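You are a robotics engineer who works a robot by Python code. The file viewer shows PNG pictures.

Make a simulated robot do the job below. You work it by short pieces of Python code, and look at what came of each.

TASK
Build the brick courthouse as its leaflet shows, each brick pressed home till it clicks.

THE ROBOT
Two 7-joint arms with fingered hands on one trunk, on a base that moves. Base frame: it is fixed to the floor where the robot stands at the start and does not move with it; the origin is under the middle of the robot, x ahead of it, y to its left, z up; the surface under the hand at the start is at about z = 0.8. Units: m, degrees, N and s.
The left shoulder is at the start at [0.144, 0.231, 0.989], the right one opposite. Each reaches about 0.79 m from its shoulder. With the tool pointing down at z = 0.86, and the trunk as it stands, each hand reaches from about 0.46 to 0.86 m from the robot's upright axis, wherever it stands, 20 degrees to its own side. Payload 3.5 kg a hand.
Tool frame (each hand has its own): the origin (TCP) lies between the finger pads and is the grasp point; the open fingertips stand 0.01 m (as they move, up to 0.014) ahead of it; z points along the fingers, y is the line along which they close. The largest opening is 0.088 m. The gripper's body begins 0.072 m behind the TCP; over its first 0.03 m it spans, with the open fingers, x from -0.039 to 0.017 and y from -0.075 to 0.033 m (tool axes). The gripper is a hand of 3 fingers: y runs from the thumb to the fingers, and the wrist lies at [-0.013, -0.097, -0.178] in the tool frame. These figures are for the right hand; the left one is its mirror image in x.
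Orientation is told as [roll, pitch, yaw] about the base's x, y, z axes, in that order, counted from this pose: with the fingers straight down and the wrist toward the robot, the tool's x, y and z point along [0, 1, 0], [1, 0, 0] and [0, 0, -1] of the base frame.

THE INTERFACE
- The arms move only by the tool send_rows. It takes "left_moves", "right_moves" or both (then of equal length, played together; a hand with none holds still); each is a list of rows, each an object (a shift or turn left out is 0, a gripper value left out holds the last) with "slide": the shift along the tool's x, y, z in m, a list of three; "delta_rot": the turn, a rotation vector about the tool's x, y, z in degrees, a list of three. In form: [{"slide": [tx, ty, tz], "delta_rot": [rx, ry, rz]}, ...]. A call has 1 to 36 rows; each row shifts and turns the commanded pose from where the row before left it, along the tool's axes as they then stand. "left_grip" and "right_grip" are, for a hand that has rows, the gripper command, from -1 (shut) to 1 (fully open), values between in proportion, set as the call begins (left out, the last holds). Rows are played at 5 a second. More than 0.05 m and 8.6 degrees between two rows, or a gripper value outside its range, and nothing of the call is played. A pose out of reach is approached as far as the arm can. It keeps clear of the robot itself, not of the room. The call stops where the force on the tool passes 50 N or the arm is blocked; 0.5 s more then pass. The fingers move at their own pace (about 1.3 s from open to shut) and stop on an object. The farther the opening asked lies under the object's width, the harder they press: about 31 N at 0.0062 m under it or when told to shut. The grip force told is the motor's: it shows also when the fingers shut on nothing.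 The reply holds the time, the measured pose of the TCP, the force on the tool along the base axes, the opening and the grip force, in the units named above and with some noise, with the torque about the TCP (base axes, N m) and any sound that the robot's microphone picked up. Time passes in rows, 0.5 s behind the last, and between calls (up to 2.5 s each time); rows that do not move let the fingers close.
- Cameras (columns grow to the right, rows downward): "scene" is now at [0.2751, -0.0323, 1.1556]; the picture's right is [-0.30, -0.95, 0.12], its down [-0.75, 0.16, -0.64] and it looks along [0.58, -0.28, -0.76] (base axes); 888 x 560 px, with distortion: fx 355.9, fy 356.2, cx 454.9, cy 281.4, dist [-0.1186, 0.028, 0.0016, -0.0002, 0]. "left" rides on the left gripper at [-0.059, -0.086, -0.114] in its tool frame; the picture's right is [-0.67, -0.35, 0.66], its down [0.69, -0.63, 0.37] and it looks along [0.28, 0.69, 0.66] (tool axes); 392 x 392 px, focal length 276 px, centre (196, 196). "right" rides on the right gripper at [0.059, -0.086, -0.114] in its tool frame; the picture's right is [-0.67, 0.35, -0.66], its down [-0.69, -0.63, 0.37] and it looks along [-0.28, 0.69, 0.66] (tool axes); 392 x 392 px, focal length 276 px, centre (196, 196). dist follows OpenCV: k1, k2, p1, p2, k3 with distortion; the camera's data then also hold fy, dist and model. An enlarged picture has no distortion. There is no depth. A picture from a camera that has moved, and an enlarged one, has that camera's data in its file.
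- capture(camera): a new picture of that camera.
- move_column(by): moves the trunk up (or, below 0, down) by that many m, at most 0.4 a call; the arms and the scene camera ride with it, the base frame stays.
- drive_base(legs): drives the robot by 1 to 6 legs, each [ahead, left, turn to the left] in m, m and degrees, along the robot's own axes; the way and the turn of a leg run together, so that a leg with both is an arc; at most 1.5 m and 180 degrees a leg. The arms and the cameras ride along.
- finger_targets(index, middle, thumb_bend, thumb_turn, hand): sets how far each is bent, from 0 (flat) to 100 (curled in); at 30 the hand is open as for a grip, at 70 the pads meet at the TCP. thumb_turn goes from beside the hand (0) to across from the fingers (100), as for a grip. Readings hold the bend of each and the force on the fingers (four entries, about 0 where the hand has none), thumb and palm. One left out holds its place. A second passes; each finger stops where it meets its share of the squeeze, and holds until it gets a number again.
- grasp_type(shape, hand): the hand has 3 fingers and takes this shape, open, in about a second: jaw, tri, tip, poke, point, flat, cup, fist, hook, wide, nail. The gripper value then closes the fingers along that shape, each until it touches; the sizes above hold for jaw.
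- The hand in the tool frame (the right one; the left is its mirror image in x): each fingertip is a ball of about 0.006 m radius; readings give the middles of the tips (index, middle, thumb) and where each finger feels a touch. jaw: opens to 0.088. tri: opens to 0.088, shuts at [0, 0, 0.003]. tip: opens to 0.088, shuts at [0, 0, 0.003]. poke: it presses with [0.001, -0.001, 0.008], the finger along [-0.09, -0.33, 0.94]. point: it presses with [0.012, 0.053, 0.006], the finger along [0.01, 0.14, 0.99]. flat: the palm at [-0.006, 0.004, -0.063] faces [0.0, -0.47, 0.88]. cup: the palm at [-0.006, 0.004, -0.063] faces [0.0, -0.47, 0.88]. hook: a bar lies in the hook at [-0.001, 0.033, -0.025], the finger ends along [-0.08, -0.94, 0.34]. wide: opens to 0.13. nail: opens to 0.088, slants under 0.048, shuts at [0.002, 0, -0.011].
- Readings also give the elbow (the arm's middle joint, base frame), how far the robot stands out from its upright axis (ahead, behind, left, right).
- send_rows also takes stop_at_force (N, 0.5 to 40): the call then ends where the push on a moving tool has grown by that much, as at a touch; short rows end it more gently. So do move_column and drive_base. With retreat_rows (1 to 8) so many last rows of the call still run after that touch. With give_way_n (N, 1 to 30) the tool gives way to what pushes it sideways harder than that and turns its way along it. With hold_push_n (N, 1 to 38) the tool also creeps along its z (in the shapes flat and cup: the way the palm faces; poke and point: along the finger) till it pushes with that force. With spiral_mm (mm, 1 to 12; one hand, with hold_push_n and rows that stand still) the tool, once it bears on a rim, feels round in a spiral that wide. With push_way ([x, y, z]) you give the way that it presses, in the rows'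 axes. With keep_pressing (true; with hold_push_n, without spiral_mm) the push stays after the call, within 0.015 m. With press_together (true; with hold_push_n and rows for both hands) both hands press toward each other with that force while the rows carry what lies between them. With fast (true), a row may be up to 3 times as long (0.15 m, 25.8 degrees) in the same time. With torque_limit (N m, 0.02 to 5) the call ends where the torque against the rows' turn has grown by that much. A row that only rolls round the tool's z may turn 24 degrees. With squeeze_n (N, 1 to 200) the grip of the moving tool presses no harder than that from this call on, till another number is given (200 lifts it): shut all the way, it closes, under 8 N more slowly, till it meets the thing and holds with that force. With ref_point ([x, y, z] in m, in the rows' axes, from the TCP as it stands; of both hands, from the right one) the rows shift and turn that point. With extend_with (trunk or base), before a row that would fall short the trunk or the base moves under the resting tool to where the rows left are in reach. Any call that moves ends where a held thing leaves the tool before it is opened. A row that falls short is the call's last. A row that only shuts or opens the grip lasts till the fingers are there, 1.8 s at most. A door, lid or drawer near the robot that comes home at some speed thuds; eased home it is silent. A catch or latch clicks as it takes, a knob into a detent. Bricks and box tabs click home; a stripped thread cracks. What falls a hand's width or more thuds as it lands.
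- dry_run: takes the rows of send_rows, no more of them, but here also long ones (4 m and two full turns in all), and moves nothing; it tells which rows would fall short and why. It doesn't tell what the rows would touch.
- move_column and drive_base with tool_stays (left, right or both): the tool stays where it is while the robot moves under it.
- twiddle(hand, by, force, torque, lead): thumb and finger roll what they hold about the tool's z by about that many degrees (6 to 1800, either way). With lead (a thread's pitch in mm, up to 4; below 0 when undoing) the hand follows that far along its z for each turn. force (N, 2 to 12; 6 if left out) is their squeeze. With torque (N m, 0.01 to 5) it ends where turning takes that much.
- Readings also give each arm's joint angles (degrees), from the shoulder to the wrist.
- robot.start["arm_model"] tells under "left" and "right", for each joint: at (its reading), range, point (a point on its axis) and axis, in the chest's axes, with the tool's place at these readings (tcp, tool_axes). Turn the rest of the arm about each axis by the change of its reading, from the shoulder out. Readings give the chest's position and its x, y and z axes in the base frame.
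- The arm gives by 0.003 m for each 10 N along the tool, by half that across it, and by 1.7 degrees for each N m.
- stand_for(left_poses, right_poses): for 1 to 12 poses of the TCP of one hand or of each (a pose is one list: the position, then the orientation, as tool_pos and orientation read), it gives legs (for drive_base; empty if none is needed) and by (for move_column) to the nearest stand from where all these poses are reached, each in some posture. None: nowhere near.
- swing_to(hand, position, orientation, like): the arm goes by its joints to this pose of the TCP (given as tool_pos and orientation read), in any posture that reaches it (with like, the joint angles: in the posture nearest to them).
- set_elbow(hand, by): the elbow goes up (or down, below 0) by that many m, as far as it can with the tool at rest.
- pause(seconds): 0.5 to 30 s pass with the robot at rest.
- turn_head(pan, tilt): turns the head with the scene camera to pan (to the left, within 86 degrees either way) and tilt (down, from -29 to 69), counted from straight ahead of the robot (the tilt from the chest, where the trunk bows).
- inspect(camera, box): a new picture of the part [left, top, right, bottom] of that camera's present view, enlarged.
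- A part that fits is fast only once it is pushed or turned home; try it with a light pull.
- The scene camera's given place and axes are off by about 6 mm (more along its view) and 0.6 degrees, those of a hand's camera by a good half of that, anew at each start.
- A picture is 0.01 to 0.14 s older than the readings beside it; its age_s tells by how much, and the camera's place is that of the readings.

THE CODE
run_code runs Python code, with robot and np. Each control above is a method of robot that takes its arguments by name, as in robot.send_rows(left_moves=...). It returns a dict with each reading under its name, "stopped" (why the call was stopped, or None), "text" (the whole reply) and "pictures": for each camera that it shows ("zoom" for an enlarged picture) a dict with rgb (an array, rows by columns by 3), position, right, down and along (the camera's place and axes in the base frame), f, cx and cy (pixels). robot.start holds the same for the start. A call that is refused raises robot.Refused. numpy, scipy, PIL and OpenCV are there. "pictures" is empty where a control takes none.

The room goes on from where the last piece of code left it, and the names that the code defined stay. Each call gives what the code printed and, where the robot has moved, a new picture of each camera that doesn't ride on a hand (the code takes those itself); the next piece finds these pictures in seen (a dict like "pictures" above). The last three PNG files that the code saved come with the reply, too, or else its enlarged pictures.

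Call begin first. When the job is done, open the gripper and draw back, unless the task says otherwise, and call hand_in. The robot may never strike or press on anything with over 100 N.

Request:
begin()

```text
The code runs in /workdir/runs/start0.
time: 0.0
left_tool_pos: [0.5137, 0.0741, 1.025]
left_orientation: [0.1, 0.1, -0.1]
left_ft_force: [0.0, -0.2, 0.0]
left_moment: [0.01, 0.01, 0.02]
left_opening: 0.0877
left_grip_force: 0.1
left_shape: jaw
left_bend: [30.0, 30.0, 30.0, 97.0]
left_finger forces: [0.0, 0.0, 0.0, 0.1, 0.0, 0.0]
left_fingertips: [[-0.005, 0.0493, 0.0028], [0.0088, 0.0497, 0.0031], [-0.0005, -0.05, 0.0013]]
left_joint angles: [130.9, 60.4, -62.9, 112.5, 129.2, -124.0, 123.7]
left_elbow: [0.3808, 0.3604, 1.1267]
right_tool_pos: [0.4366, -0.3684, 1.0437]
right_orientation: [0.1, 0.2, -0.2]
right_ft_force: [0.6, 0.2, -0.6]
right_moment: [-0.01, -0.03, 0.03]
right_opening: 0.0874
right_grip_force: 0.1
right_shape: jaw
right_bend: [30.0, 30.0, 30.0, 97.0]
right_finger forces: [0.0, 0.1, 0.1, 0.0, 0.0, 0.0]
right_fingertips: [[0.0045, 0.0494, 0.0026], [-0.0094, 0.0504, 0.0027], [-0.0001, -0.0503, 0.0013]]
right_joint angles: [71.4, 140.2, -25.3, 118.4, 146.2, -76.2, 44.5]
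right_elbow: [0.0672, -0.4599, 1.1564]
trunk travel left (down, up): [-0.075, 0.38]
robot x, y, heading: [-0.0025, 0.0007, 0.1]
stands out: [0.578, 0.244, 0.424, 0.539]
chest position: [0.0845, -0.0018, 0.9785]
chest axes: [[0.9283, 0.0003, -0.3717], [0.0, 1.0, 0.0009], [0.3717, -0.0008, 0.9283]]
head pan, tilt: [-19.1, 29.4]
at 0 s; pictures: scene
```

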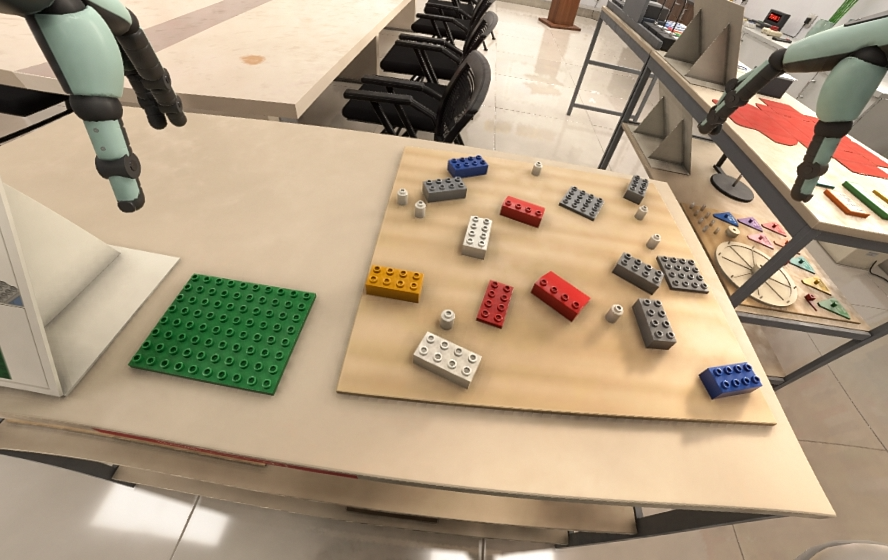

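```python
print(robot.start.keys())
print({k:v for k,v in robot.start['pictures']['scene'].items() if k!='rgb'})
print(robot.start['arm_model'])
r=robot.turn_head(pan=35,tilt=30)
print(r['text'])
```

```text
dict_keys(['stopped', 'text', 'time', 'left_tool_pos', 'left_orientation', 'left_ft_force', 'left_moment', 'left_opening', 'left_grip_force', 'left_shape', 'left_bend', 'left_finger forces', 'left_fingertips', 'left_joint angles', 'left_elbow', 'right_tool_pos', 'right_orientation', 'right_ft_force', 'right_moment', 'right_opening', 'right_grip_force', 'right_shape', 'right_bend', 'right_finger forces', 'right_fingertips', 'right_joint angles', 'right_elbow', 'trunk travel left (down, up)', 'robot x, y, heading', 'stands out', 'chest position', 'chest axes', 'head pan, tilt', 'pictures', 'arm_model'])
{'position': array([ 0.2751, -0.0323,  1.1556]), 'right': array([-0.3035, -0.9451,  0.1207]), 'down': array([-0.7541,  0.1609, -0.6367]), 'along': array([ 0.5824, -0.2843, -0.7616]), 'f': 355.9, 'cx': 454.9, 'cy': 281.4, 'fy': 356.2, 'dist': array([-0.1186,  0.028 ,  0.0016, -0.0002,  0.    ]), 'model': 'radial', 'age_s': 0.075}
{'left': {'at': [130.93, 60.43, -62.94, 112.47, 129.2, -124.01, 123.72], 'range': [[-66.0, 170.0], [-23.0, 147.0], [-147.0, 147.0], [2.0, 144.0], [-164.0, 164.0], [-164.0, 164.0], [-172.0, 172.0]], 'point': [[0.0358, 0.1738, 0.0], [0.0508, 0.2315, 0.0315], [0.1003, 0.2779, 0.0911], [0.2204, 0.362, 0.2453], [0.2312, 0.2776, 0.2895], [0.2193, 0.0887, 0.3338], [0.2665, 0.0886, 0.3055]], 'axis': [[0.0009, -0.9556, -0.2948], [-0.6581, -0.2225, 0.7193], [-0.5479, -0.5138, -0.6602], [0.821, -0.1788, -0.5422], [0.061, 0.9717, -0.228], [-0.7997, 0.4805, -0.3601], [-0.8571, 0.0006, 0.5152]], 'slides': [False, False, False, False, False, False, False], 'tcp':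 [0.3758, 0.0759, 0.2052], 'tool_axes': [[0.0001, 1.0, -0.0009], [0.9273, 0.0002, 0.3745], [0.3745, -0.0008, -0.9272]]}, 'right': {'at': [71.43, 140.23, -25.33, 118.38, 146.15, -76.19, 44.52], 'range': [[-66.0, 170.0], [-23.0, 147.0], [-147.0, 147.0], [2.0, 144.0], [-164.0, 164.0], [-164.0, 164.0], [-172.0, 172.0]], 'point': [[0.0357, -0.1722, 0.0002], [0.0545, -0.2356, 0.0133], [0.0077, -0.3032, 0.0506], [-0.0836, -0.4612, 0.16], [-0.0154, -0.448, 0.2261], [0.1394, -0.3793, 0.3216], [0.1865, -0.3793, 0.2933]], 'axis': [[-0.0015, -0.9551, 0.2963], [-0.3149, -0.2808, -0.9067], [-0.5187, -0.7491, 0.4121], [-0.5837, 0.6625, 0.4695], [0.7961, 0.3534, 0.4912], [0.7411, -0.6182, 0.2619], [0.857, -0.0001, -0.5153]], 'slides': [False, False, False, False, False, False, False], 'tcp': [0.2958, -0.3666, 0.193], 'tool_axes': [[0.0007, 1.0, 0.001], [0.9273, -0.0011, 0.3743], [0.3743, 0.0007, -0.9273]]}}
time: 1.6
left_tool_pos: [0.5136, 0.0742, 1.025]
left_orientation: [0.1, 0.1, -0.1]
left_ft_force: [0.6, 0.3, -0.1]
left_moment: [0.02, 0.03, 0.02]
left_opening: 0.0877
left_grip_force: 0.1
left_shape: jaw
left_bend: [30.0, 30.0, 30.0, 97.0]
left_finger forces: [0.0, 0.1, 0.0, 0.1, 0.0, 0.0]
left_fingertips: [[-0.005, 0.0493, 0.0028], [0.0088, 0.0497, 0.0031], [-0.0005, -0.05, 0.0013]]
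left_joint angles: [131.0, 60.4, -63.0, 112.4, 129.3, -124.0, 123.7]
left_elbow: [0.3808, 0.3604, 1.1267]
right_tool_pos: [0.4367, -0.3684, 1.0436]
right_orientation: [0.2, 0.2, -0.2]
right_ft_force: [0.1, 0.0, -0.6]
right_moment: [0.01, 0.0, 0.0]
right_opening: 0.0875
right_grip_force: 0.1
right_shape: jaw
right_bend: [30.0, 30.0, 30.0, 97.0]
right_finger forces: [0.0, 0.0, 0.0, 0.0, 0.1, 0.1]
right_fingertips: [[0.0045, 0.0494, 0.0026], [-0.0094, 0.0504, 0.0027], [-0.0001, -0.0503, 0.0013]]
right_joint angles: [71.4, 140.2, -25.3, 118.3, 146.2, -76.2, 44.5]
right_elbow: [0.0672, -0.4599, 1.1564]
trunk travel left (down, up): [-0.075, 0.38]
robot x, y, heading: [-0.0025, 0.0007, 0.1]
stands out: [0.578, 0.244, 0.424, 0.539]
chest position: [0.0845, -0.0018, 0.9785]
chest axes: [[0.9283, 0.0003, -0.3718], [0.0, 1.0, 0.0008], [0.3718, -0.0008, 0.9283]]
head pan, tilt: [34.9, 30.1]
at 2 s; pictures: scene
```

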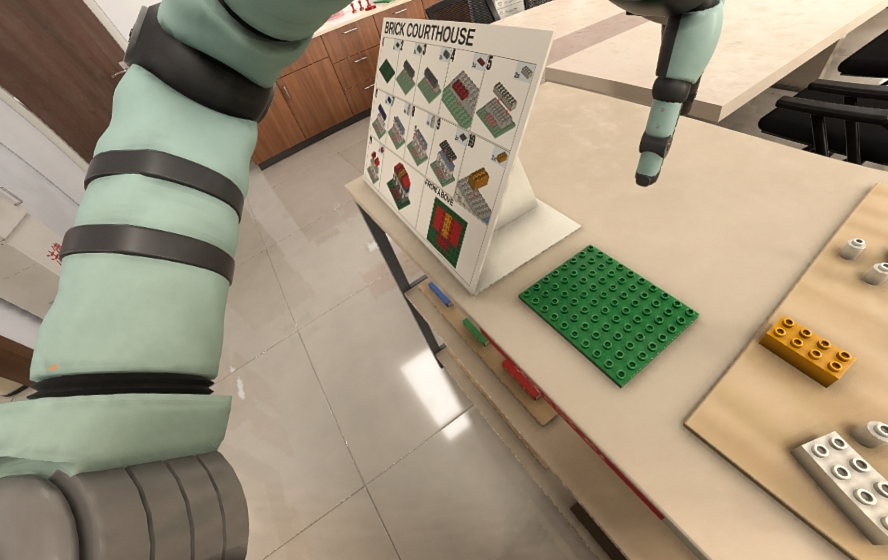

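```python
from PIL import Image
import cv2, os
def save(p,name):
    Image.fromarray(p['rgb'] if isinstance(p,dict) else p).save(name)
r=robot.inspect(camera='scene',box=[350,10,560,300])
z=r['pictures']['zoom']
print(z['rgb'].shape,{k:v for k,v in z.items() if k!='rgb'})
print(r['text'][-600:])
print(os.listdir('.'))
```

```text
(562, 888, 3) {'position': array([0.2633, 0.0537, 1.1591]), 'right': array([ 0.5314, -0.8198, -0.2135]), 'down': array([-0.7032, -0.2864, -0.6507]), 'along': array([ 0.4723,  0.4959, -0.7287]), 'f': 637.8, 'cx': 443.6, 'cy': 528.5, 'age_s': 0.103}
1.79 times; it has an f, cx and cy of its own
['now.json', '.link', '.new', '.mark', '.shown', 'printed.txt', 'pics']
at 2 s; pictures: 004_zoom.png
```

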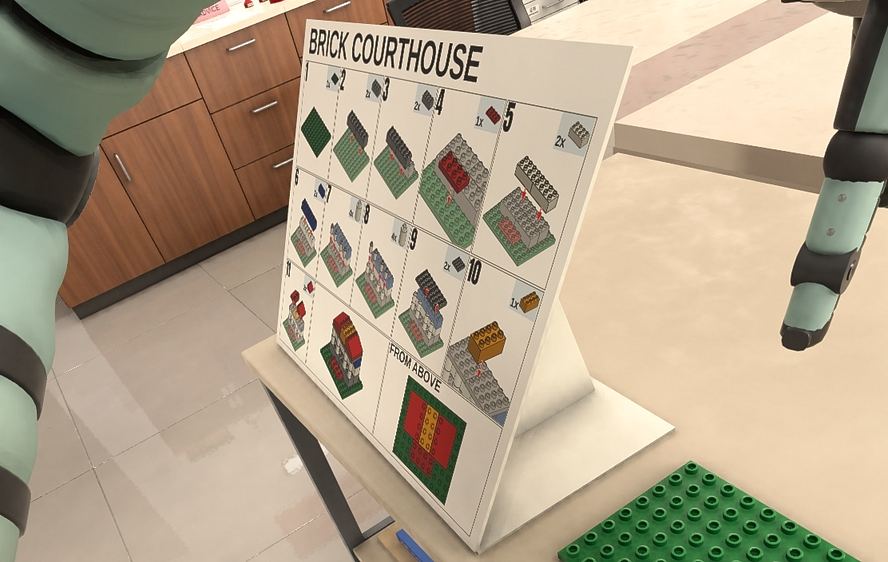

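```python
lib = r'''
import numpy as np, cv2
from PIL import Image
from scipy.spatial.transform import Rotation as Rot
def save(p,name):
    Image.fromarray(p['rgb'] if isinstance(p,dict) else p).save(name)
def camR(p):
    R=np.array([p['right'],p['down'],p['along']],float)
    u,s,vt=np.linalg.svd(R); return u@vt
def camK(p):
    return np.array([[p['f'],0,p['cx']],[0,p.get('fy',p['f']),p['cy']],[0,0,1.]])
def camD(p):
    d=p.get('dist',None)
    return np.zeros(5) if d is None else np.array(d,float)
def ray(p,uv):
    uv=np.array(uv,float).reshape(-1,1,2)
    n=cv2.undistortPointsIter(uv,camK(p),camD(p),None,None,(cv2.TERM_CRITERIA_COUNT|cv2.TERM_CRITERIA_EPS,50,1e-9)).reshape(-1,2)
    d=np.c_[n,np.ones(len(n))]@camR(p)
    return d/np.linalg.norm(d,axis=1,keepdims=True)
def onz(p,uv,z):
    d=ray(p,uv); o=np.array(p['position'])
    t=(z-o[2])/d[:,2]
    r=o+d*t[:,None]
    return r[0] if np.ndim(uv)==1 else r
def proj(p,X):
    X=np.array(X,float); s=X.ndim==1
    c=(X.reshape(-1,3)-np.array(p['position']))@camR(p).T
    uv,_=cv2.projectPoints(c,np.zeros(3),np.zeros(3),camK(p),camD(p))
    uv=uv.reshape(-1,2)
    return uv[0] if s else uv
def tri(ps,uvs):
    A=np.zeros((3,3));b=np.zeros(3)
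    for p,uv in zip(ps,uvs):
        d=ray(p,uv)[0];o=np.array(p['position']);M=np.eye(3)-np.outer(d,d)
        A+=M;b+=M@o
    X=np.linalg.solve(A,b)
    return X,[np.round(proj(p,X)-uv,1) for p,uv in zip(ps,uvs)]
R0=np.array([[0,1,0],[1,0,0],[0,0,-1.]]).T
def ori2R(o):
    return Rot.from_euler('xyz',o,degrees=True).as_matrix()@R0
def R2ori(R):
    return Rot.from_matrix(R@R0.T).as_euler('xyz',degrees=True)
'''
open('lib.py','w').write(lib); exec(lib)
np.set_printoptions(precision=4,suppress=True,linewidth=160)
p=seen['scene']; p0=robot.start['pictures']['scene']
print(onz(p,[(476,293),(363,177),(581,227),(345,186),(520,296),(593,246),(699,313),(622,386)],0.8))
print(onz(p0,[(130,365),(195,275),(316,292),(274,393),(338,391),(404,148),(667,183),(775,424),(835,516),(64,396)],0.8))
print(tri([p0,p],[(274,393),(622,384)]), tri([p0,p],[(195,275),(593,246)]))
```

```text
[[0.4898 0.2599 0.8   ]
 [0.6711 0.6528 0.8   ]
 [0.6578 0.1784 0.8   ]
 [0.6328 0.6725 0.8   ]
 [0.5078 0.2044 0.8   ]
 [0.6258 0.1501 0.8   ]
 [0.5648 0.0057 0.8   ]
 [0.4436 0.0571 0.8   ]]
[[ 0.5109  0.2087  0.8   ]
 [ 0.6269  0.1566  0.8   ]
 [ 0.567   0.0089  0.8   ]
 [ 0.4463  0.0602  0.8   ]
 [ 0.4337 -0.0025  0.8   ]
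 [ 0.8826 -0.1703  0.8   ]
 [ 0.7105 -0.6908  0.8   ]
 [ 0.2537 -0.4787  0.8   ]
 [ 0.1605 -0.4615  0.8   ]
 [ 0.4891  0.2638  0.8   ]]
(array([0.4415, 0.0577, 0.8091]), [array([0.1, 0.4]), array([ 0.1, -0.4])]) (array([0.6031, 0.144 , 0.8232]), [array([0.1, 0.5]), array([ 0.1, -0.4])])
at 2 s; pictures: none, as the robot has not moved
```

```python
r=robot.turn_head(pan=85,tilt=25); save(robot.capture(camera='scene')['pictures']['scene'],'a.png')
r=robot.turn_head(pan=-85,tilt=25); save(robot.capture(camera='scene')['pictures']['scene'],'b.png')
r=robot.turn_head(pan=0,tilt=15)
```

```text
at 8 s; pictures: scene, a.png, b.png
```

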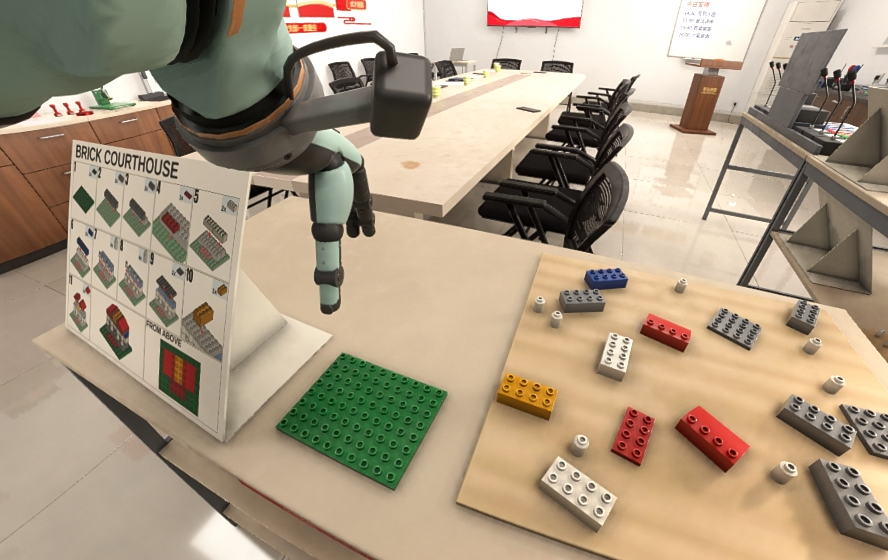

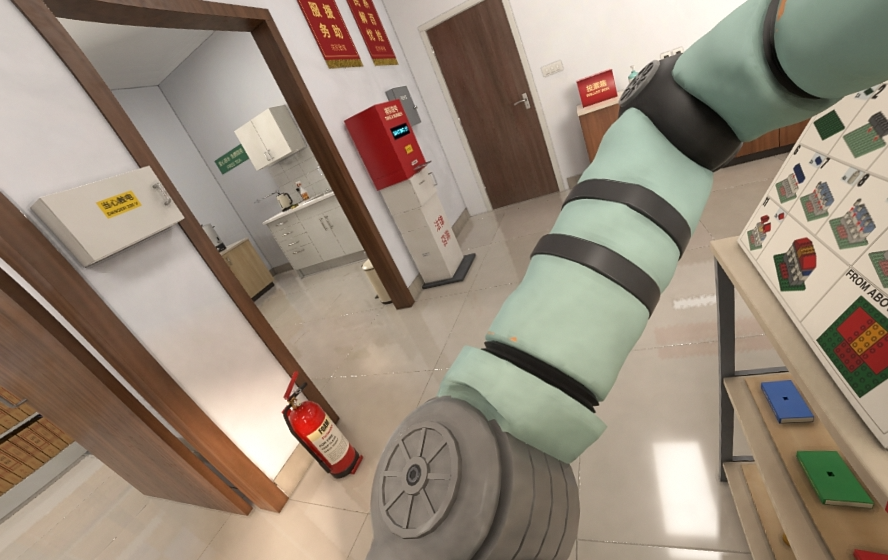

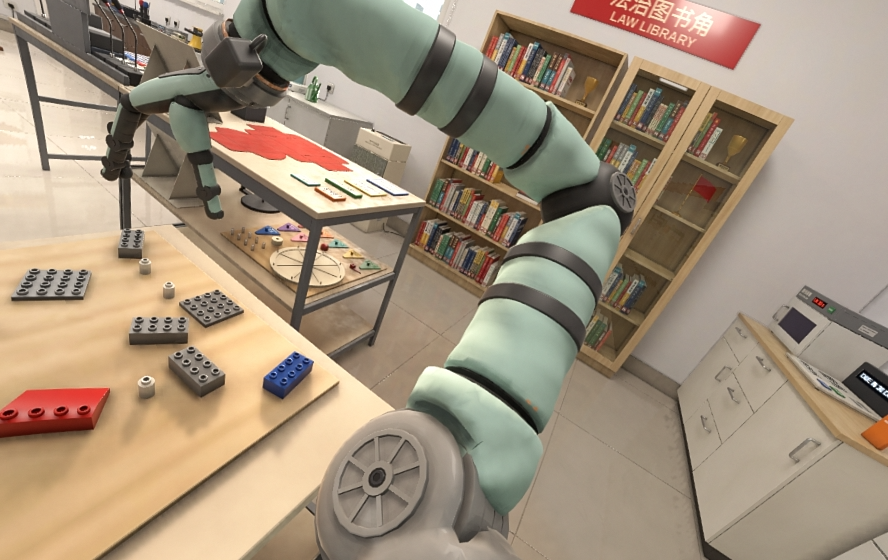

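```python
r=robot.turn_head(pan=85,tilt=25); pa=robot.capture(camera='scene')['pictures']['scene']
print(onz(pa,[(345,475),(285,510),(245,515),(90,455),(410,305),(340,422)],0.0))
r=robot.turn_head(pan=-85,tilt=25); pb=robot.capture(camera='scene')['pictures']['scene']
print(onz(pb,[(680,395),(700,555),(610,375),(373,345)],0.0))
r=robot.turn_head(pan=0,tilt=15)
```

```text
[[-0.7174  1.1665  0.    ]
 [-1.0122  1.0749  0.    ]
 [-1.255   1.1106  0.    ]
 [-3.4483  2.1618  0.    ]
 [-0.4292  2.5606  0.    ]
 [-0.8208  1.5276  0.    ]]
[[-1.9722 -2.252   0.    ]
 [-1.3659 -0.9575  0.    ]
 [-1.2811 -2.1529  0.    ]
 [ 0.3212 -1.5567  0.    ]]
at 15 s; pictures: scene
```

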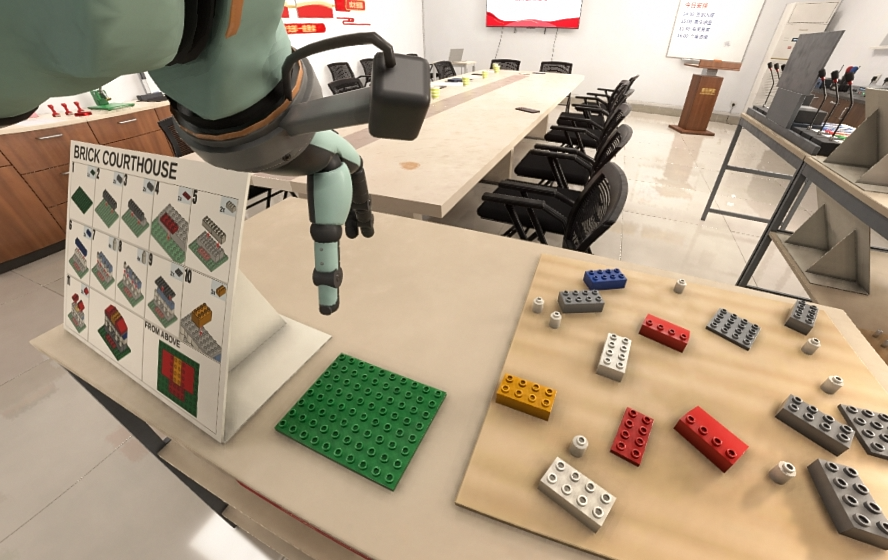

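```python
lib2 = r'''
ST={}
def upd(r):
    ST.update({k:v for k,v in r.items() if k not in('pictures',)}); return r
def brief(r,hand=None):
    s=f"t={r['time']} stop={r['stopped']}"
    for h in ([hand] if hand else ['left','right']):
        s+=f"\n {h}: pos={r[h+'_tool_pos']} ori={r[h+'_orientation']} F={r[h+'_ft_force']} M={r[h+'_moment']} open={r[h+'_opening']} gf={r[h+'_grip_force']}"
    for l in r['text'].split('\n'):
        if not any(l.startswith(k) for k in ('time','left_','right_','trunk travel','robot x','stands out','chest','head pan')) and l.strip(): s+='\n  >'+l
    print(s)
def cap(c='scene'):
    r=robot.capture(camera=c); upd(r); return r['pictures'][c]
def zoom(box,c='scene'):
    r=robot.inspect(camera=c,box=[int(round(b)) for b in box]); return r['pictures']['zoom']
'''
exec(lib2); open('lib2.py','w').write(lib2)
r=upd(robot.drive_base(legs=[[-0.15,0,0],[0,0,-22.6],[-0.14,0,0]])); print(r['text'])
r=upd(robot.send_rows(left_moves=[{'slide':[0.04,-0.005,0]}]*7)); brief(r)
r=upd(robot.drive_base(legs=[[0,0.68,0]])); print(r['text'])
r=robot.turn_head(pan=0,tilt=5)
```

```text
time: 19.0
left_tool_pos: [0.2226, -0.0722, 1.0278]
left_orientation: [0.1, 0.0, -22.4]
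left_ft_force: [-0.3, 0.0, 0.6]
left_moment: [0.0, 0.0, 0.01]
left_opening: 0.0877
left_grip_force: 0.0
left_shape: jaw
left_bend: [30.0, 30.0, 30.0, 97.0]
left_finger forces: [0.0, 0.0, 0.0, 0.1, 0.0, 0.1]
left_fingertips: [[-0.005, 0.0493, 0.0028], [0.0088, 0.0497, 0.0031], [-0.0005, -0.05, 0.0013]]
left_joint angles: [131.0, 60.5, -63.0, 112.5, 129.3, -124.0, 123.7]
left_elbow: [0.2108, 0.2455, 1.1259]
right_tool_pos: [-0.0196, -0.4529, 1.0443]
right_orientation: [0.2, 0.1, -22.5]
right_ft_force: [0.1, 0.0, -0.5]
right_moment: [-0.01, 0.03, 0.02]
right_opening: 0.0875
right_grip_force: 0.1
right_shape: jaw
right_bend: [30.0, 30.0, 30.0, 97.0]
right_finger forces: [0.1, 0.0, 0.0, 0.0, 0.1, 0.0]
right_fingertips: [[0.0045, 0.0494, 0.0026], [-0.0094, 0.0504, 0.0027], [-0.0001, -0.0503, 0.0013]]
right_joint angles: [71.5, 140.3, -25.4, 118.4, 146.2, -76.2, 44.5]
right_elbow: [-0.3953, -0.3993, 1.1609]
trunk travel left (down, up): [-0.075, 0.379]
robot x, y, heading: [-0.2798, 0.0529, -22.4]
stands out: [0.576, 0.255, 0.424, 0.539]
chest position: [-0.202, 0.0206, 0.9787]
chest axes: [[0.859, -0.3541, -0.3699], [0.3814, 0.9244, 0.0008], [0.3417, -0.1418, 0.9291]]
head pan, tilt: [-0.1, 15.0]
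t=21.0 stop=None
 left: pos=[0.297, 0.1985, 1.0285] ori=[0.0, 0.1, -22.4] F=[-0.4, -0.9, -0.1] M=[0.02, -0.03, 0.01] open=0.0877 gf=0.1
 right: pos=[-0.0162, -0.4535, 1.0442] ori=[0.1, 0.2, -22.5] F=[-0.9, 0.1, 0.7] M=[0.03, 0.0, -0.01] open=0.0875 gf=0.1
  >left joints allow a turn about the tool's z of: [50.0, -50.0]
time: 24.9
left_tool_pos: [0.5683, 0.8204, 1.0294]
left_orientation: [0.1, 0.1, -23.7]
left_ft_force: [0.8, -0.7, -0.1]
left_moment: [-0.01, 0.02, -0.01]
left_opening: 0.0877
left_grip_force: 0.1
left_shape: jaw
left_bend: [30.0, 30.0, 30.0, 97.0]
left_finger forces: [0.1, 0.0, 0.0, 0.1, 0.0, 0.0]
left_fingertips: [[-0.005, 0.0493, 0.0028], [0.0088, 0.0497, 0.0031], [-0.0005, -0.05, 0.0013]]
left_joint angles: [106.9, 113.7, -48.3, 118.1, 132.6, -100.6, 68.3]
left_elbow: [0.3489, 1.0935, 1.0849]
right_tool_pos: [0.2405, 0.1751, 1.0434]
right_orientation: [0.2, 0.1, -23.7]
right_ft_force: [0.3, -0.2, -0.6]
right_moment: [0.02, 0.03, 0.0]
right_opening: 0.0875
right_grip_force: 0.1
right_shape: jaw
right_bend: [30.0, 30.0, 30.0, 97.0]
right_finger forces: [0.0, 0.1, 0.0, 0.1, 0.0, 0.0]
right_fingertips: [[0.0045, 0.0494, 0.0026], [-0.0094, 0.0504, 0.0027], [-0.0001, -0.0503, 0.0013]]
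right_joint angles: [71.3, 140.1, -25.3, 118.3, 146.2, -76.3, 44.5]
right_elbow: [-0.1342, 0.2357, 1.155]
trunk travel left (down, up): [-0.075, 0.38]
robot x, y, heading: [-0.0122, 0.6855, -23.4]
stands out: [0.542, 0.255, 0.588, 0.539]
chest position: [0.0663, 0.6526, 0.9786]
chest axes: [[0.8511, -0.3713, -0.3711], [0.4003, 0.9164, 0.0012], [0.3396, -0.1496, 0.9286]]
head pan, tilt: [-0.1, 15.0]
at 26 s; pictures: scene
```

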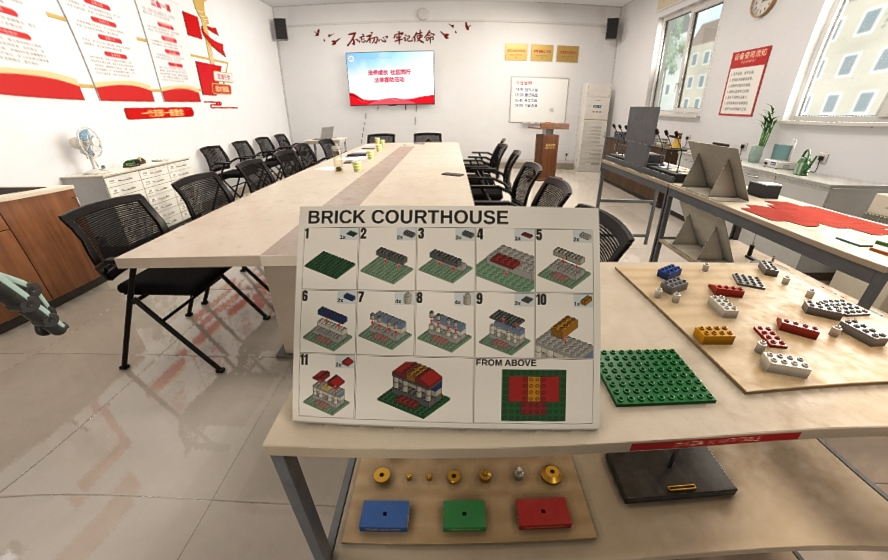

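```python
r=upd(robot.drive_base(legs=[[0.1,0,0]])); brief(r)
r=robot.turn_head(pan=0,tilt=15)
save(zoom([280,170,620,420]),'a.png')
```

```text
t=27.8 stop=None
 left: pos=[0.6619, 0.7805, 1.0292] ori=[0.0, 0.0, -23.8] F=[-0.8, -0.2, -0.5] M=[0.0, 0.02, 0.01] open=0.0877 gf=0.1
 right: pos=[0.332, 0.1357, 1.0452] ori=[0.1, 0.1, -23.8] F=[-0.2, -0.6, 0.0] M=[0.0, 0.02, 0.0] open=0.0875 gf=0.0
at 29 s; pictures: scene, a.png
```

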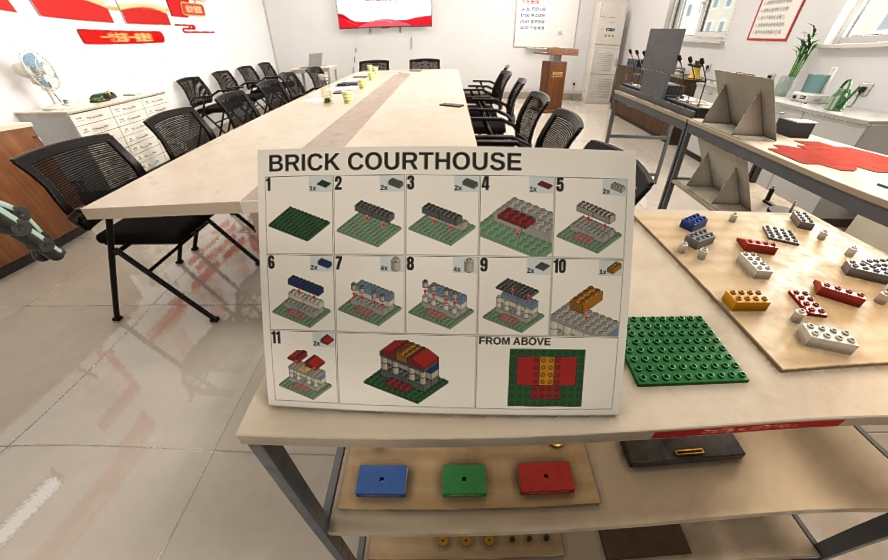

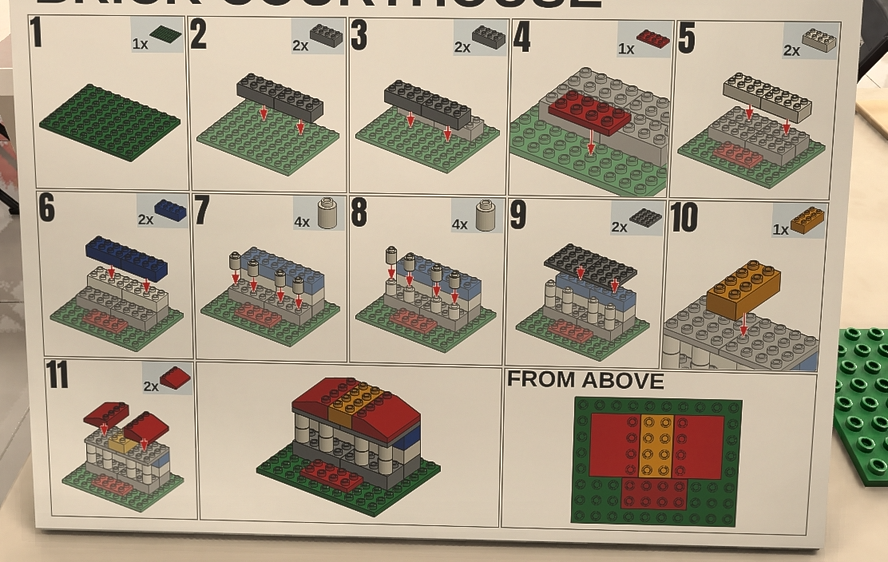

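```python
save(zoom([332,170,480,260]),'a.png');save(zoom([478,170,630,262]),'b.png');save(zoom([262,250,410,335]),'c.png')
```

```text
at 29 s; pictures: a.png, b.png, c.png
```

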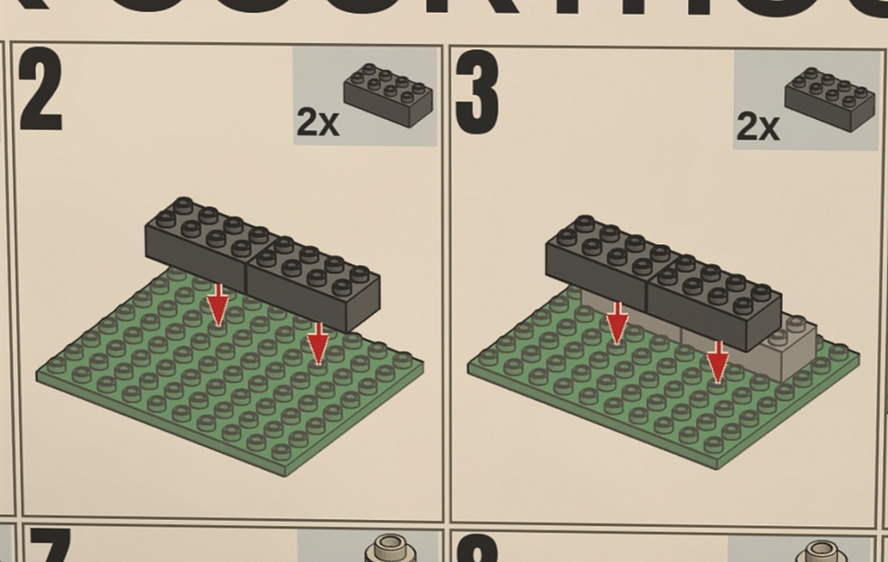

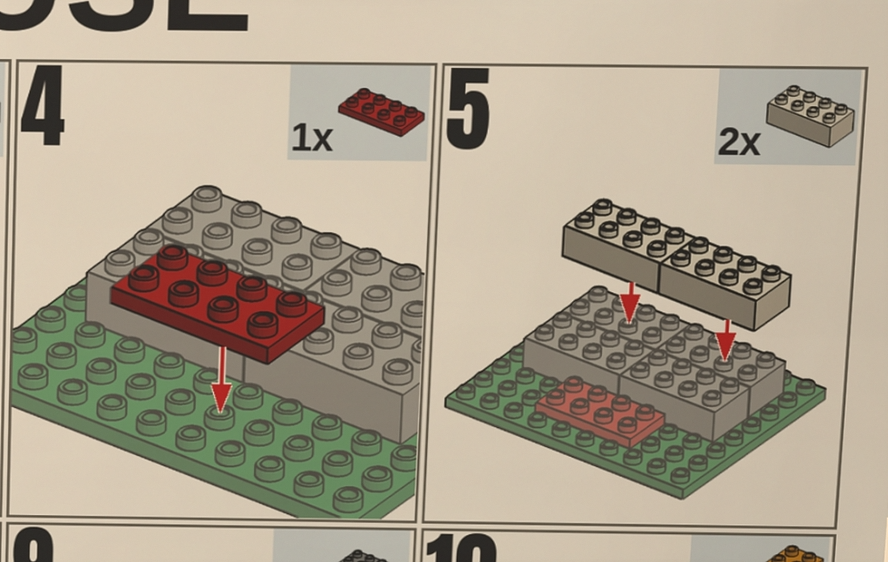

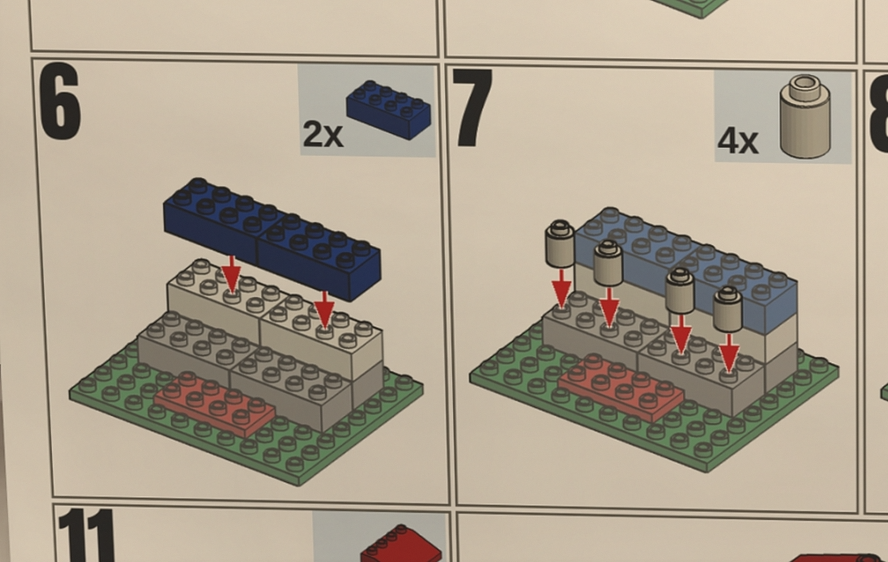

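```python
save(zoom([402,250,552,337]),'a.png');save(zoom([478,250,628,412]),'b.png');save(zoom([268,325,470,412]),'c.png')
```

```text
at 29 s; pictures: a.png, b.png, c.png
```

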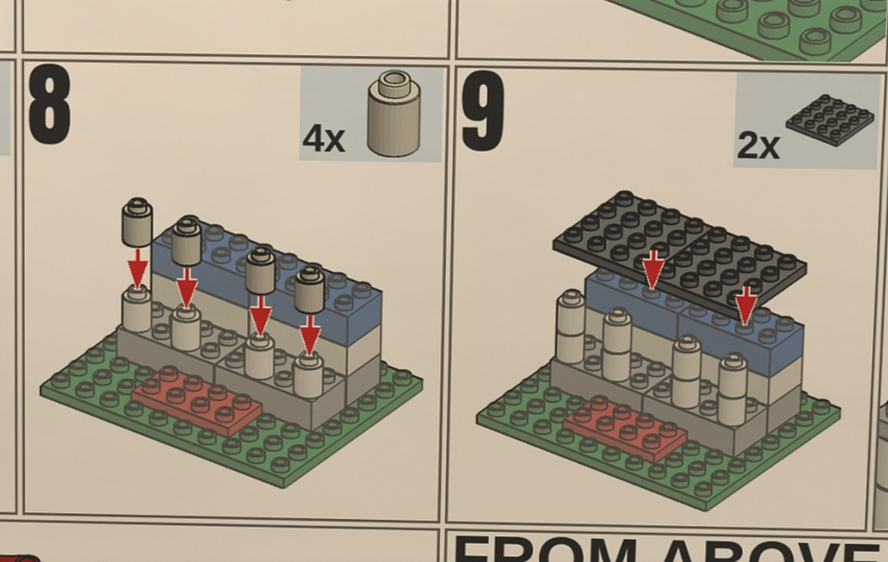

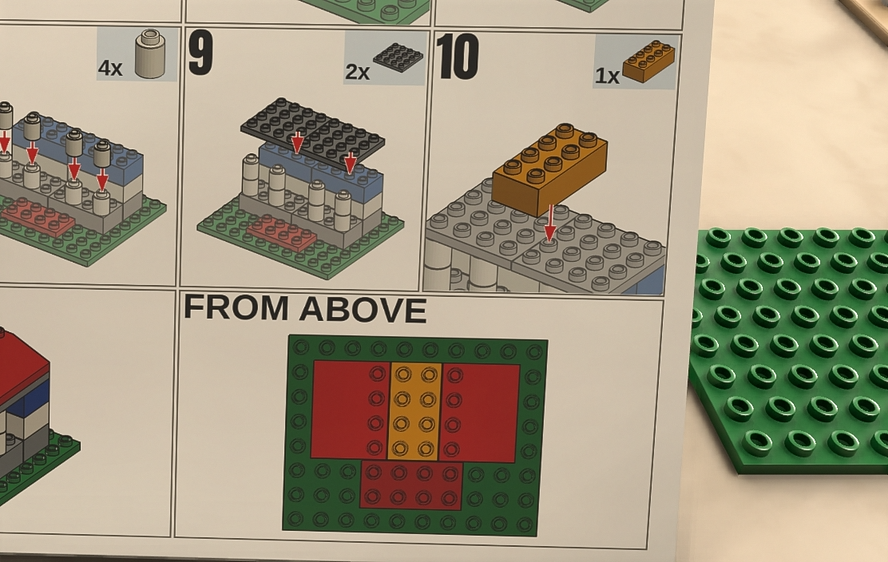

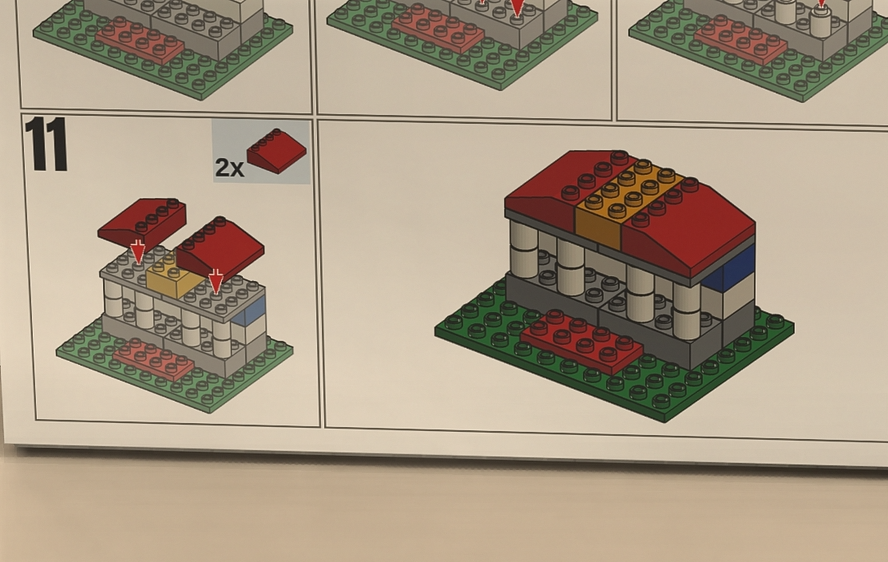

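```python
save(zoom([333,262,408,330]),'a.png');save(zoom([358,335,456,408]),'b.png');save(zoom([500,340,592,412]),'c.png')
```

```text
at 29 s; pictures: a.png, b.png, c.png
```

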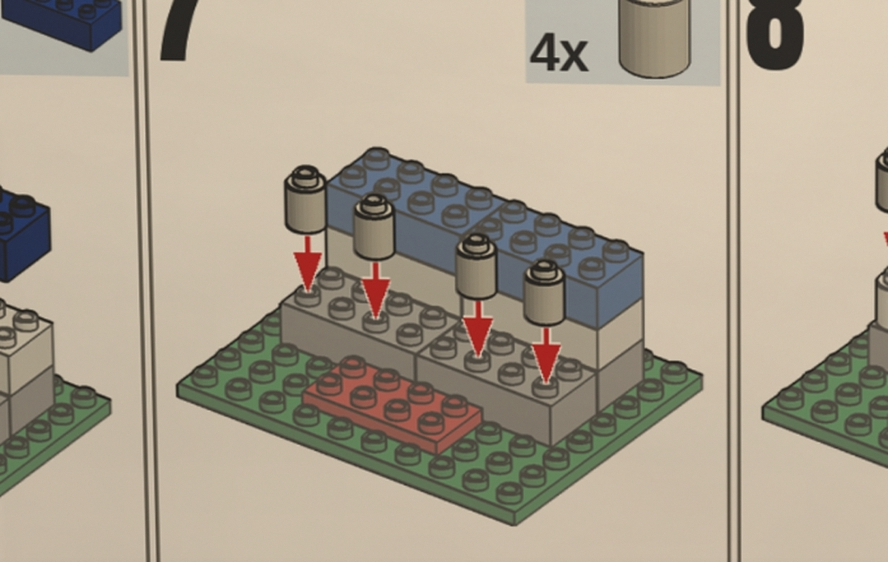

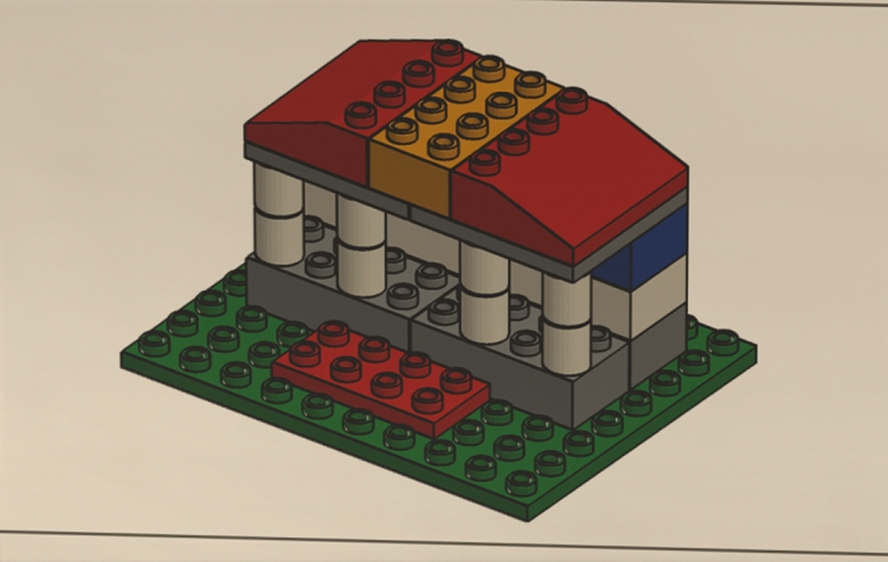

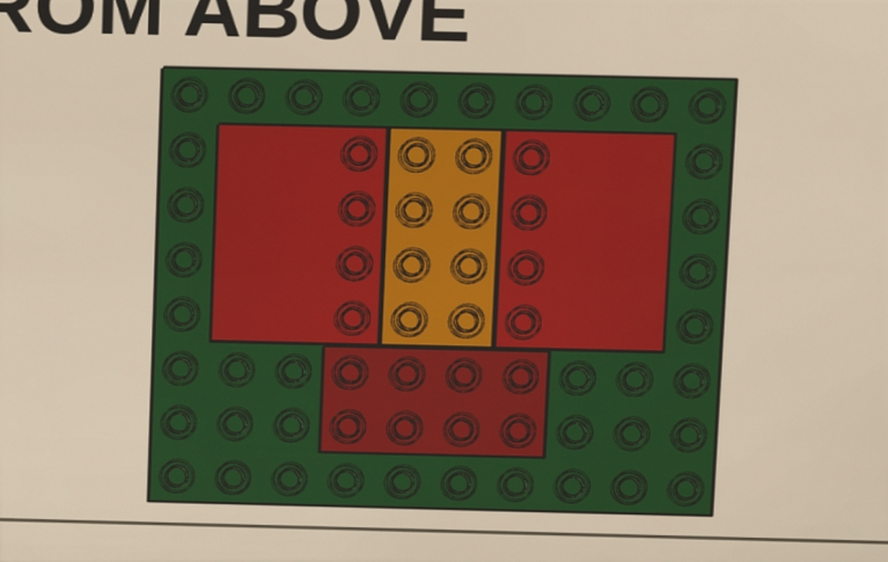

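```python
lib3 = r'''
def pose(h='right',r=None):
    r=r or ST
    return np.array(r[h+'_tool_pos'],float), ori2R(r[h+'_orientation'])
def mkrows(p0,Ra,p1,Rb,step=0.04,astep=7.5,n=None):
    p0=np.array(p0,float);p1=np.array(p1,float)
    rv=Rot.from_matrix(Ra.T@Rb).as_rotvec()
    if n is None: n=int(max(1,np.ceil(np.linalg.norm(p1-p0)/step-1e-9),np.ceil(np.degrees(np.linalg.norm(rv))/astep-1e-9)))
    rows=[];R=Ra.copy();dR=Rot.from_rotvec(rv/n).as_matrix()
    for i in range(n):
        rows.append({'slide':[float(x) for x in R.T@(p1-p0)/n],'delta_rot':[float(x) for x in np.degrees(rv/n)]})
        R=R@dR
    return rows
Z={'slide':[0,0,0]}
def send(rows,h='right',grip=None,**kw):
    a={h+'_moves':rows}
    if grip is not None: a[h+'_grip']=float(grip)
    return upd(robot.send_rows(**a,**kw))
def goto(p,R=None,h='right',step=0.04,astep=7.5,grip=None,still=0,**kw):
    p0,Ra=pose(h)
    if R is None: R=Ra
    elif np.shape(R)==(3,): R=ori2R(R)
    rows=mkrows(p0,Ra,p,R,step,astep)+[Z]*still
    while rows:
        r=send(rows[:36],h,grip,**kw); rows=rows[36:]
        if r['stopped']: break
    return r
def dry(p,R,h='right'):
    p0,Ra=pose(h)
    if np.shape(R)==(3,): R=ori2R(R)
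    rows=mkrows(p0,Ra,p,R,0.08,15)
    return robot.dry_run(**{h+'_moves':rows})
def robo2base(a,l,z):
    x,y,hd=ST['robot x, y, heading'];c,s=np.cos(np.radians(hd)),np.sin(np.radians(hd))
    return np.array([x+a*c-l*s,y+a*s+l*c,z])
'''
exec(lib3); open('lib3.py','w').write(lib3)
r=upd(robot.drive_base(legs=[[-0.15,0,0]])); brief(r); print(r['robot x, y, heading'])
hd=r['robot x, y, heading'][2]
for a,l,z,yw in [(0.3,0.4,1.0,30),(0.3,0.35,1.0,0),(0.25,0.45,0.95,45),(0.35,0.4,1.0,20)]:
    print(a,l,z,yw,dry(robo2base(a,l,z),[0,0,hd+yw],'left')['text'])
```

```text
t=30.7 stop=None
 left: pos=[0.522, 0.841, 1.0297] ori=[0.1, 0.0, -23.8] F=[0.1, -0.8, 0.0] M=[0.0, 0.0, -0.02] open=0.0877 gf=0.1
 right: pos=[0.1929, 0.1966, 1.0461] ori=[0.1, 0.0, -23.8] F=[-0.1, 0.3, -0.8] M=[0.0, 0.0, -0.01] open=0.0875 gf=0.1
[-0.0543, 0.7093, -23.6]
0.3 0.4 1.0 30 every row is in reach
left fingertips at the last pose, as now bent (base frame): [[0.429, 0.956, 0.999], [0.429, 0.97, 0.998], [0.33, 0.95, 1.0]]
0.3 0.35 1.0 0 every row is in reach
left fingertips at the last pose, as now bent (base frame): [[0.403, 0.886, 0.999], [0.409, 0.898, 0.998], [0.314, 0.93, 1.0]]
0.25 0.45 0.95 45 left hand would fall short: row 3, 4 (row 3: joint 2, 4 at its end (1 is at the shoulder); short by 0.009 m and 1.0 degrees; the last pose is in reach with the trunk moved by -0.05 m; with extend_with the robot looks for a place from which the rows are in reach)
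left fingertips at the last pose, as now bent (base frame): [[0.401, 1.035, 0.949], [0.397, 1.048, 0.948], [0.307, 1.003, 0.95]]
0.35 0.4 1.0 20 every row is in reach
left fingertips at the last pose, as now bent (base frame): [[0.474, 0.928, 0.999], [0.476, 0.942, 0.998], [0.376, 0.939, 1.0]]
at 31 s; pictures: scene
```

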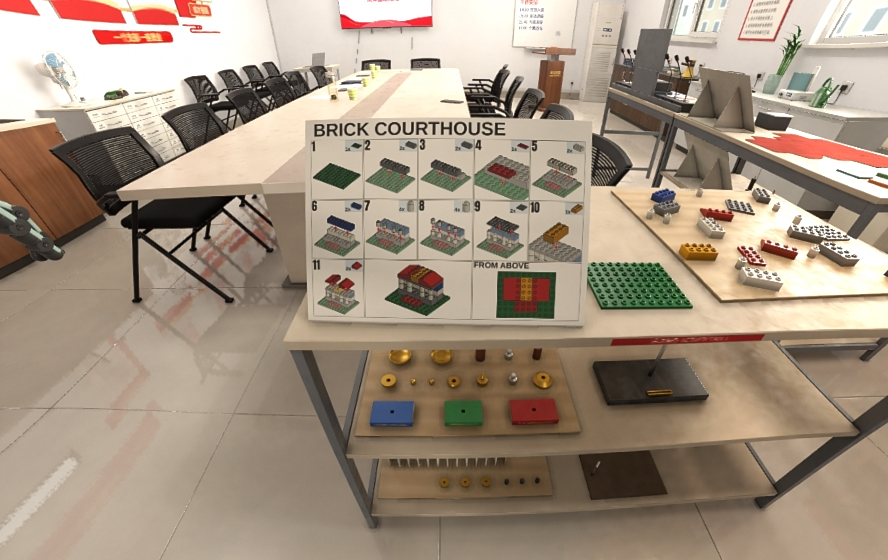

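```python
r=goto(robo2base(0.3,0.38,1.02),[0,0,hd+15],'left'); brief(r)
r=upd(robot.drive_base(legs=[[0,-0.66,1.0],[0.25,0,0]])); print(r['text'])
r=robot.turn_head(pan=0,tilt=28)
```

```text
t=32.7 stop=None
 left: pos=[0.3701, 0.9359, 1.0211] ori=[-0.2, 0.0, -8.6] F=[0.0, -0.4, -0.5] M=[-0.02, 0.0, 0.01] open=0.0877 gf=0.1
 right: pos=[0.1938, 0.1958, 1.0457] ori=[0.2, -0.1, -23.8] F=[-0.1, 0.1, 0.9] M=[0.05, 0.02, 0.0] open=0.0875 gf=0.1
  >left joints allow a turn about the tool's z of: [30.0, -50.0]
time: 38.4
left_tool_pos: [0.3327, 0.233, 1.0215]
left_orientation: [-0.2, 0.0, -7.6]
left_ft_force: [-0.6, -0.4, 0.1]
left_moment: [0.0, 0.04, -0.03]
left_opening: 0.0877
left_grip_force: 0.1
left_shape: jaw
left_bend: [30.0, 30.0, 30.0, 97.0]
left_finger forces: [0.0, 0.0, 0.0, 0.0, 0.0, 0.1]
left_fingertips: [[-0.005, 0.0493, 0.0028], [0.0088, 0.0497, 0.0031], [-0.0005, -0.05, 0.0013]]
left_joint angles: [123.5, 147.3, -49.3, 139.1, 154.4, -113.6, 79.1]
left_elbow: [0.094, 0.451, 1.039]
right_tool_pos: [0.1695, -0.5101, 1.0457]
right_orientation: [0.1, 0.1, -22.7]
right_ft_force: [0.2, -0.1, 0.1]
right_moment: [0.03, -0.05, 0.03]
right_opening: 0.0875
right_grip_force: 0.1
right_shape: jaw
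right_bend: [30.0, 30.0, 30.0, 97.0]
right_finger forces: [0.0, 0.1, 0.0, 0.0, 0.0, 0.0]
right_fingertips: [[0.0045, 0.0494, 0.0026], [-0.0094, 0.0504, 0.0027], [-0.0001, -0.0503, 0.0013]]
right_joint angles: [71.2, 140.0, -25.3, 118.3, 146.1, -76.2, 44.5]
right_elbow: [-0.2066, -0.456, 1.1561]
trunk travel left (down, up): [-0.075, 0.379]
robot x, y, heading: [-0.09, -0.0029, -22.7]
stands out: [0.498, 0.245, 0.567, 0.538]
chest position: [-0.013, -0.0354, 0.9785]
chest axes: [[0.8577, -0.3579, -0.3691], [0.385, 0.9229, -0.0001], [0.3407, -0.1421, 0.9294]]
head pan, tilt: [0.0, 15.1]
at 40 s; pictures: scene
```

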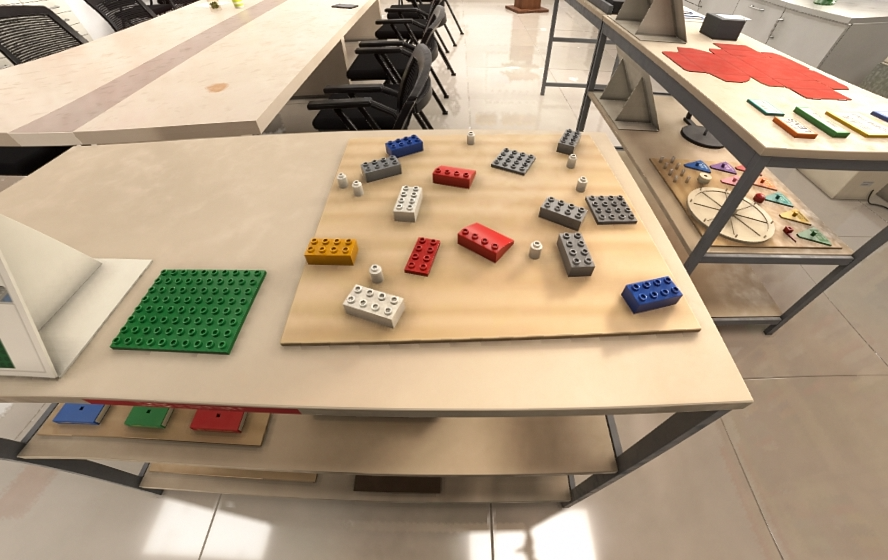

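```python
ps1=cap()
za=zoom([300,115,500,240]);zb=zoom([480,115,680,240]);zc=zoom([270,200,710,345])
save(za,'a.png');save(zb,'b.png');save(zc,'c.png')
```

```text
at 40 s; pictures: a.png, b.png, c.png
```

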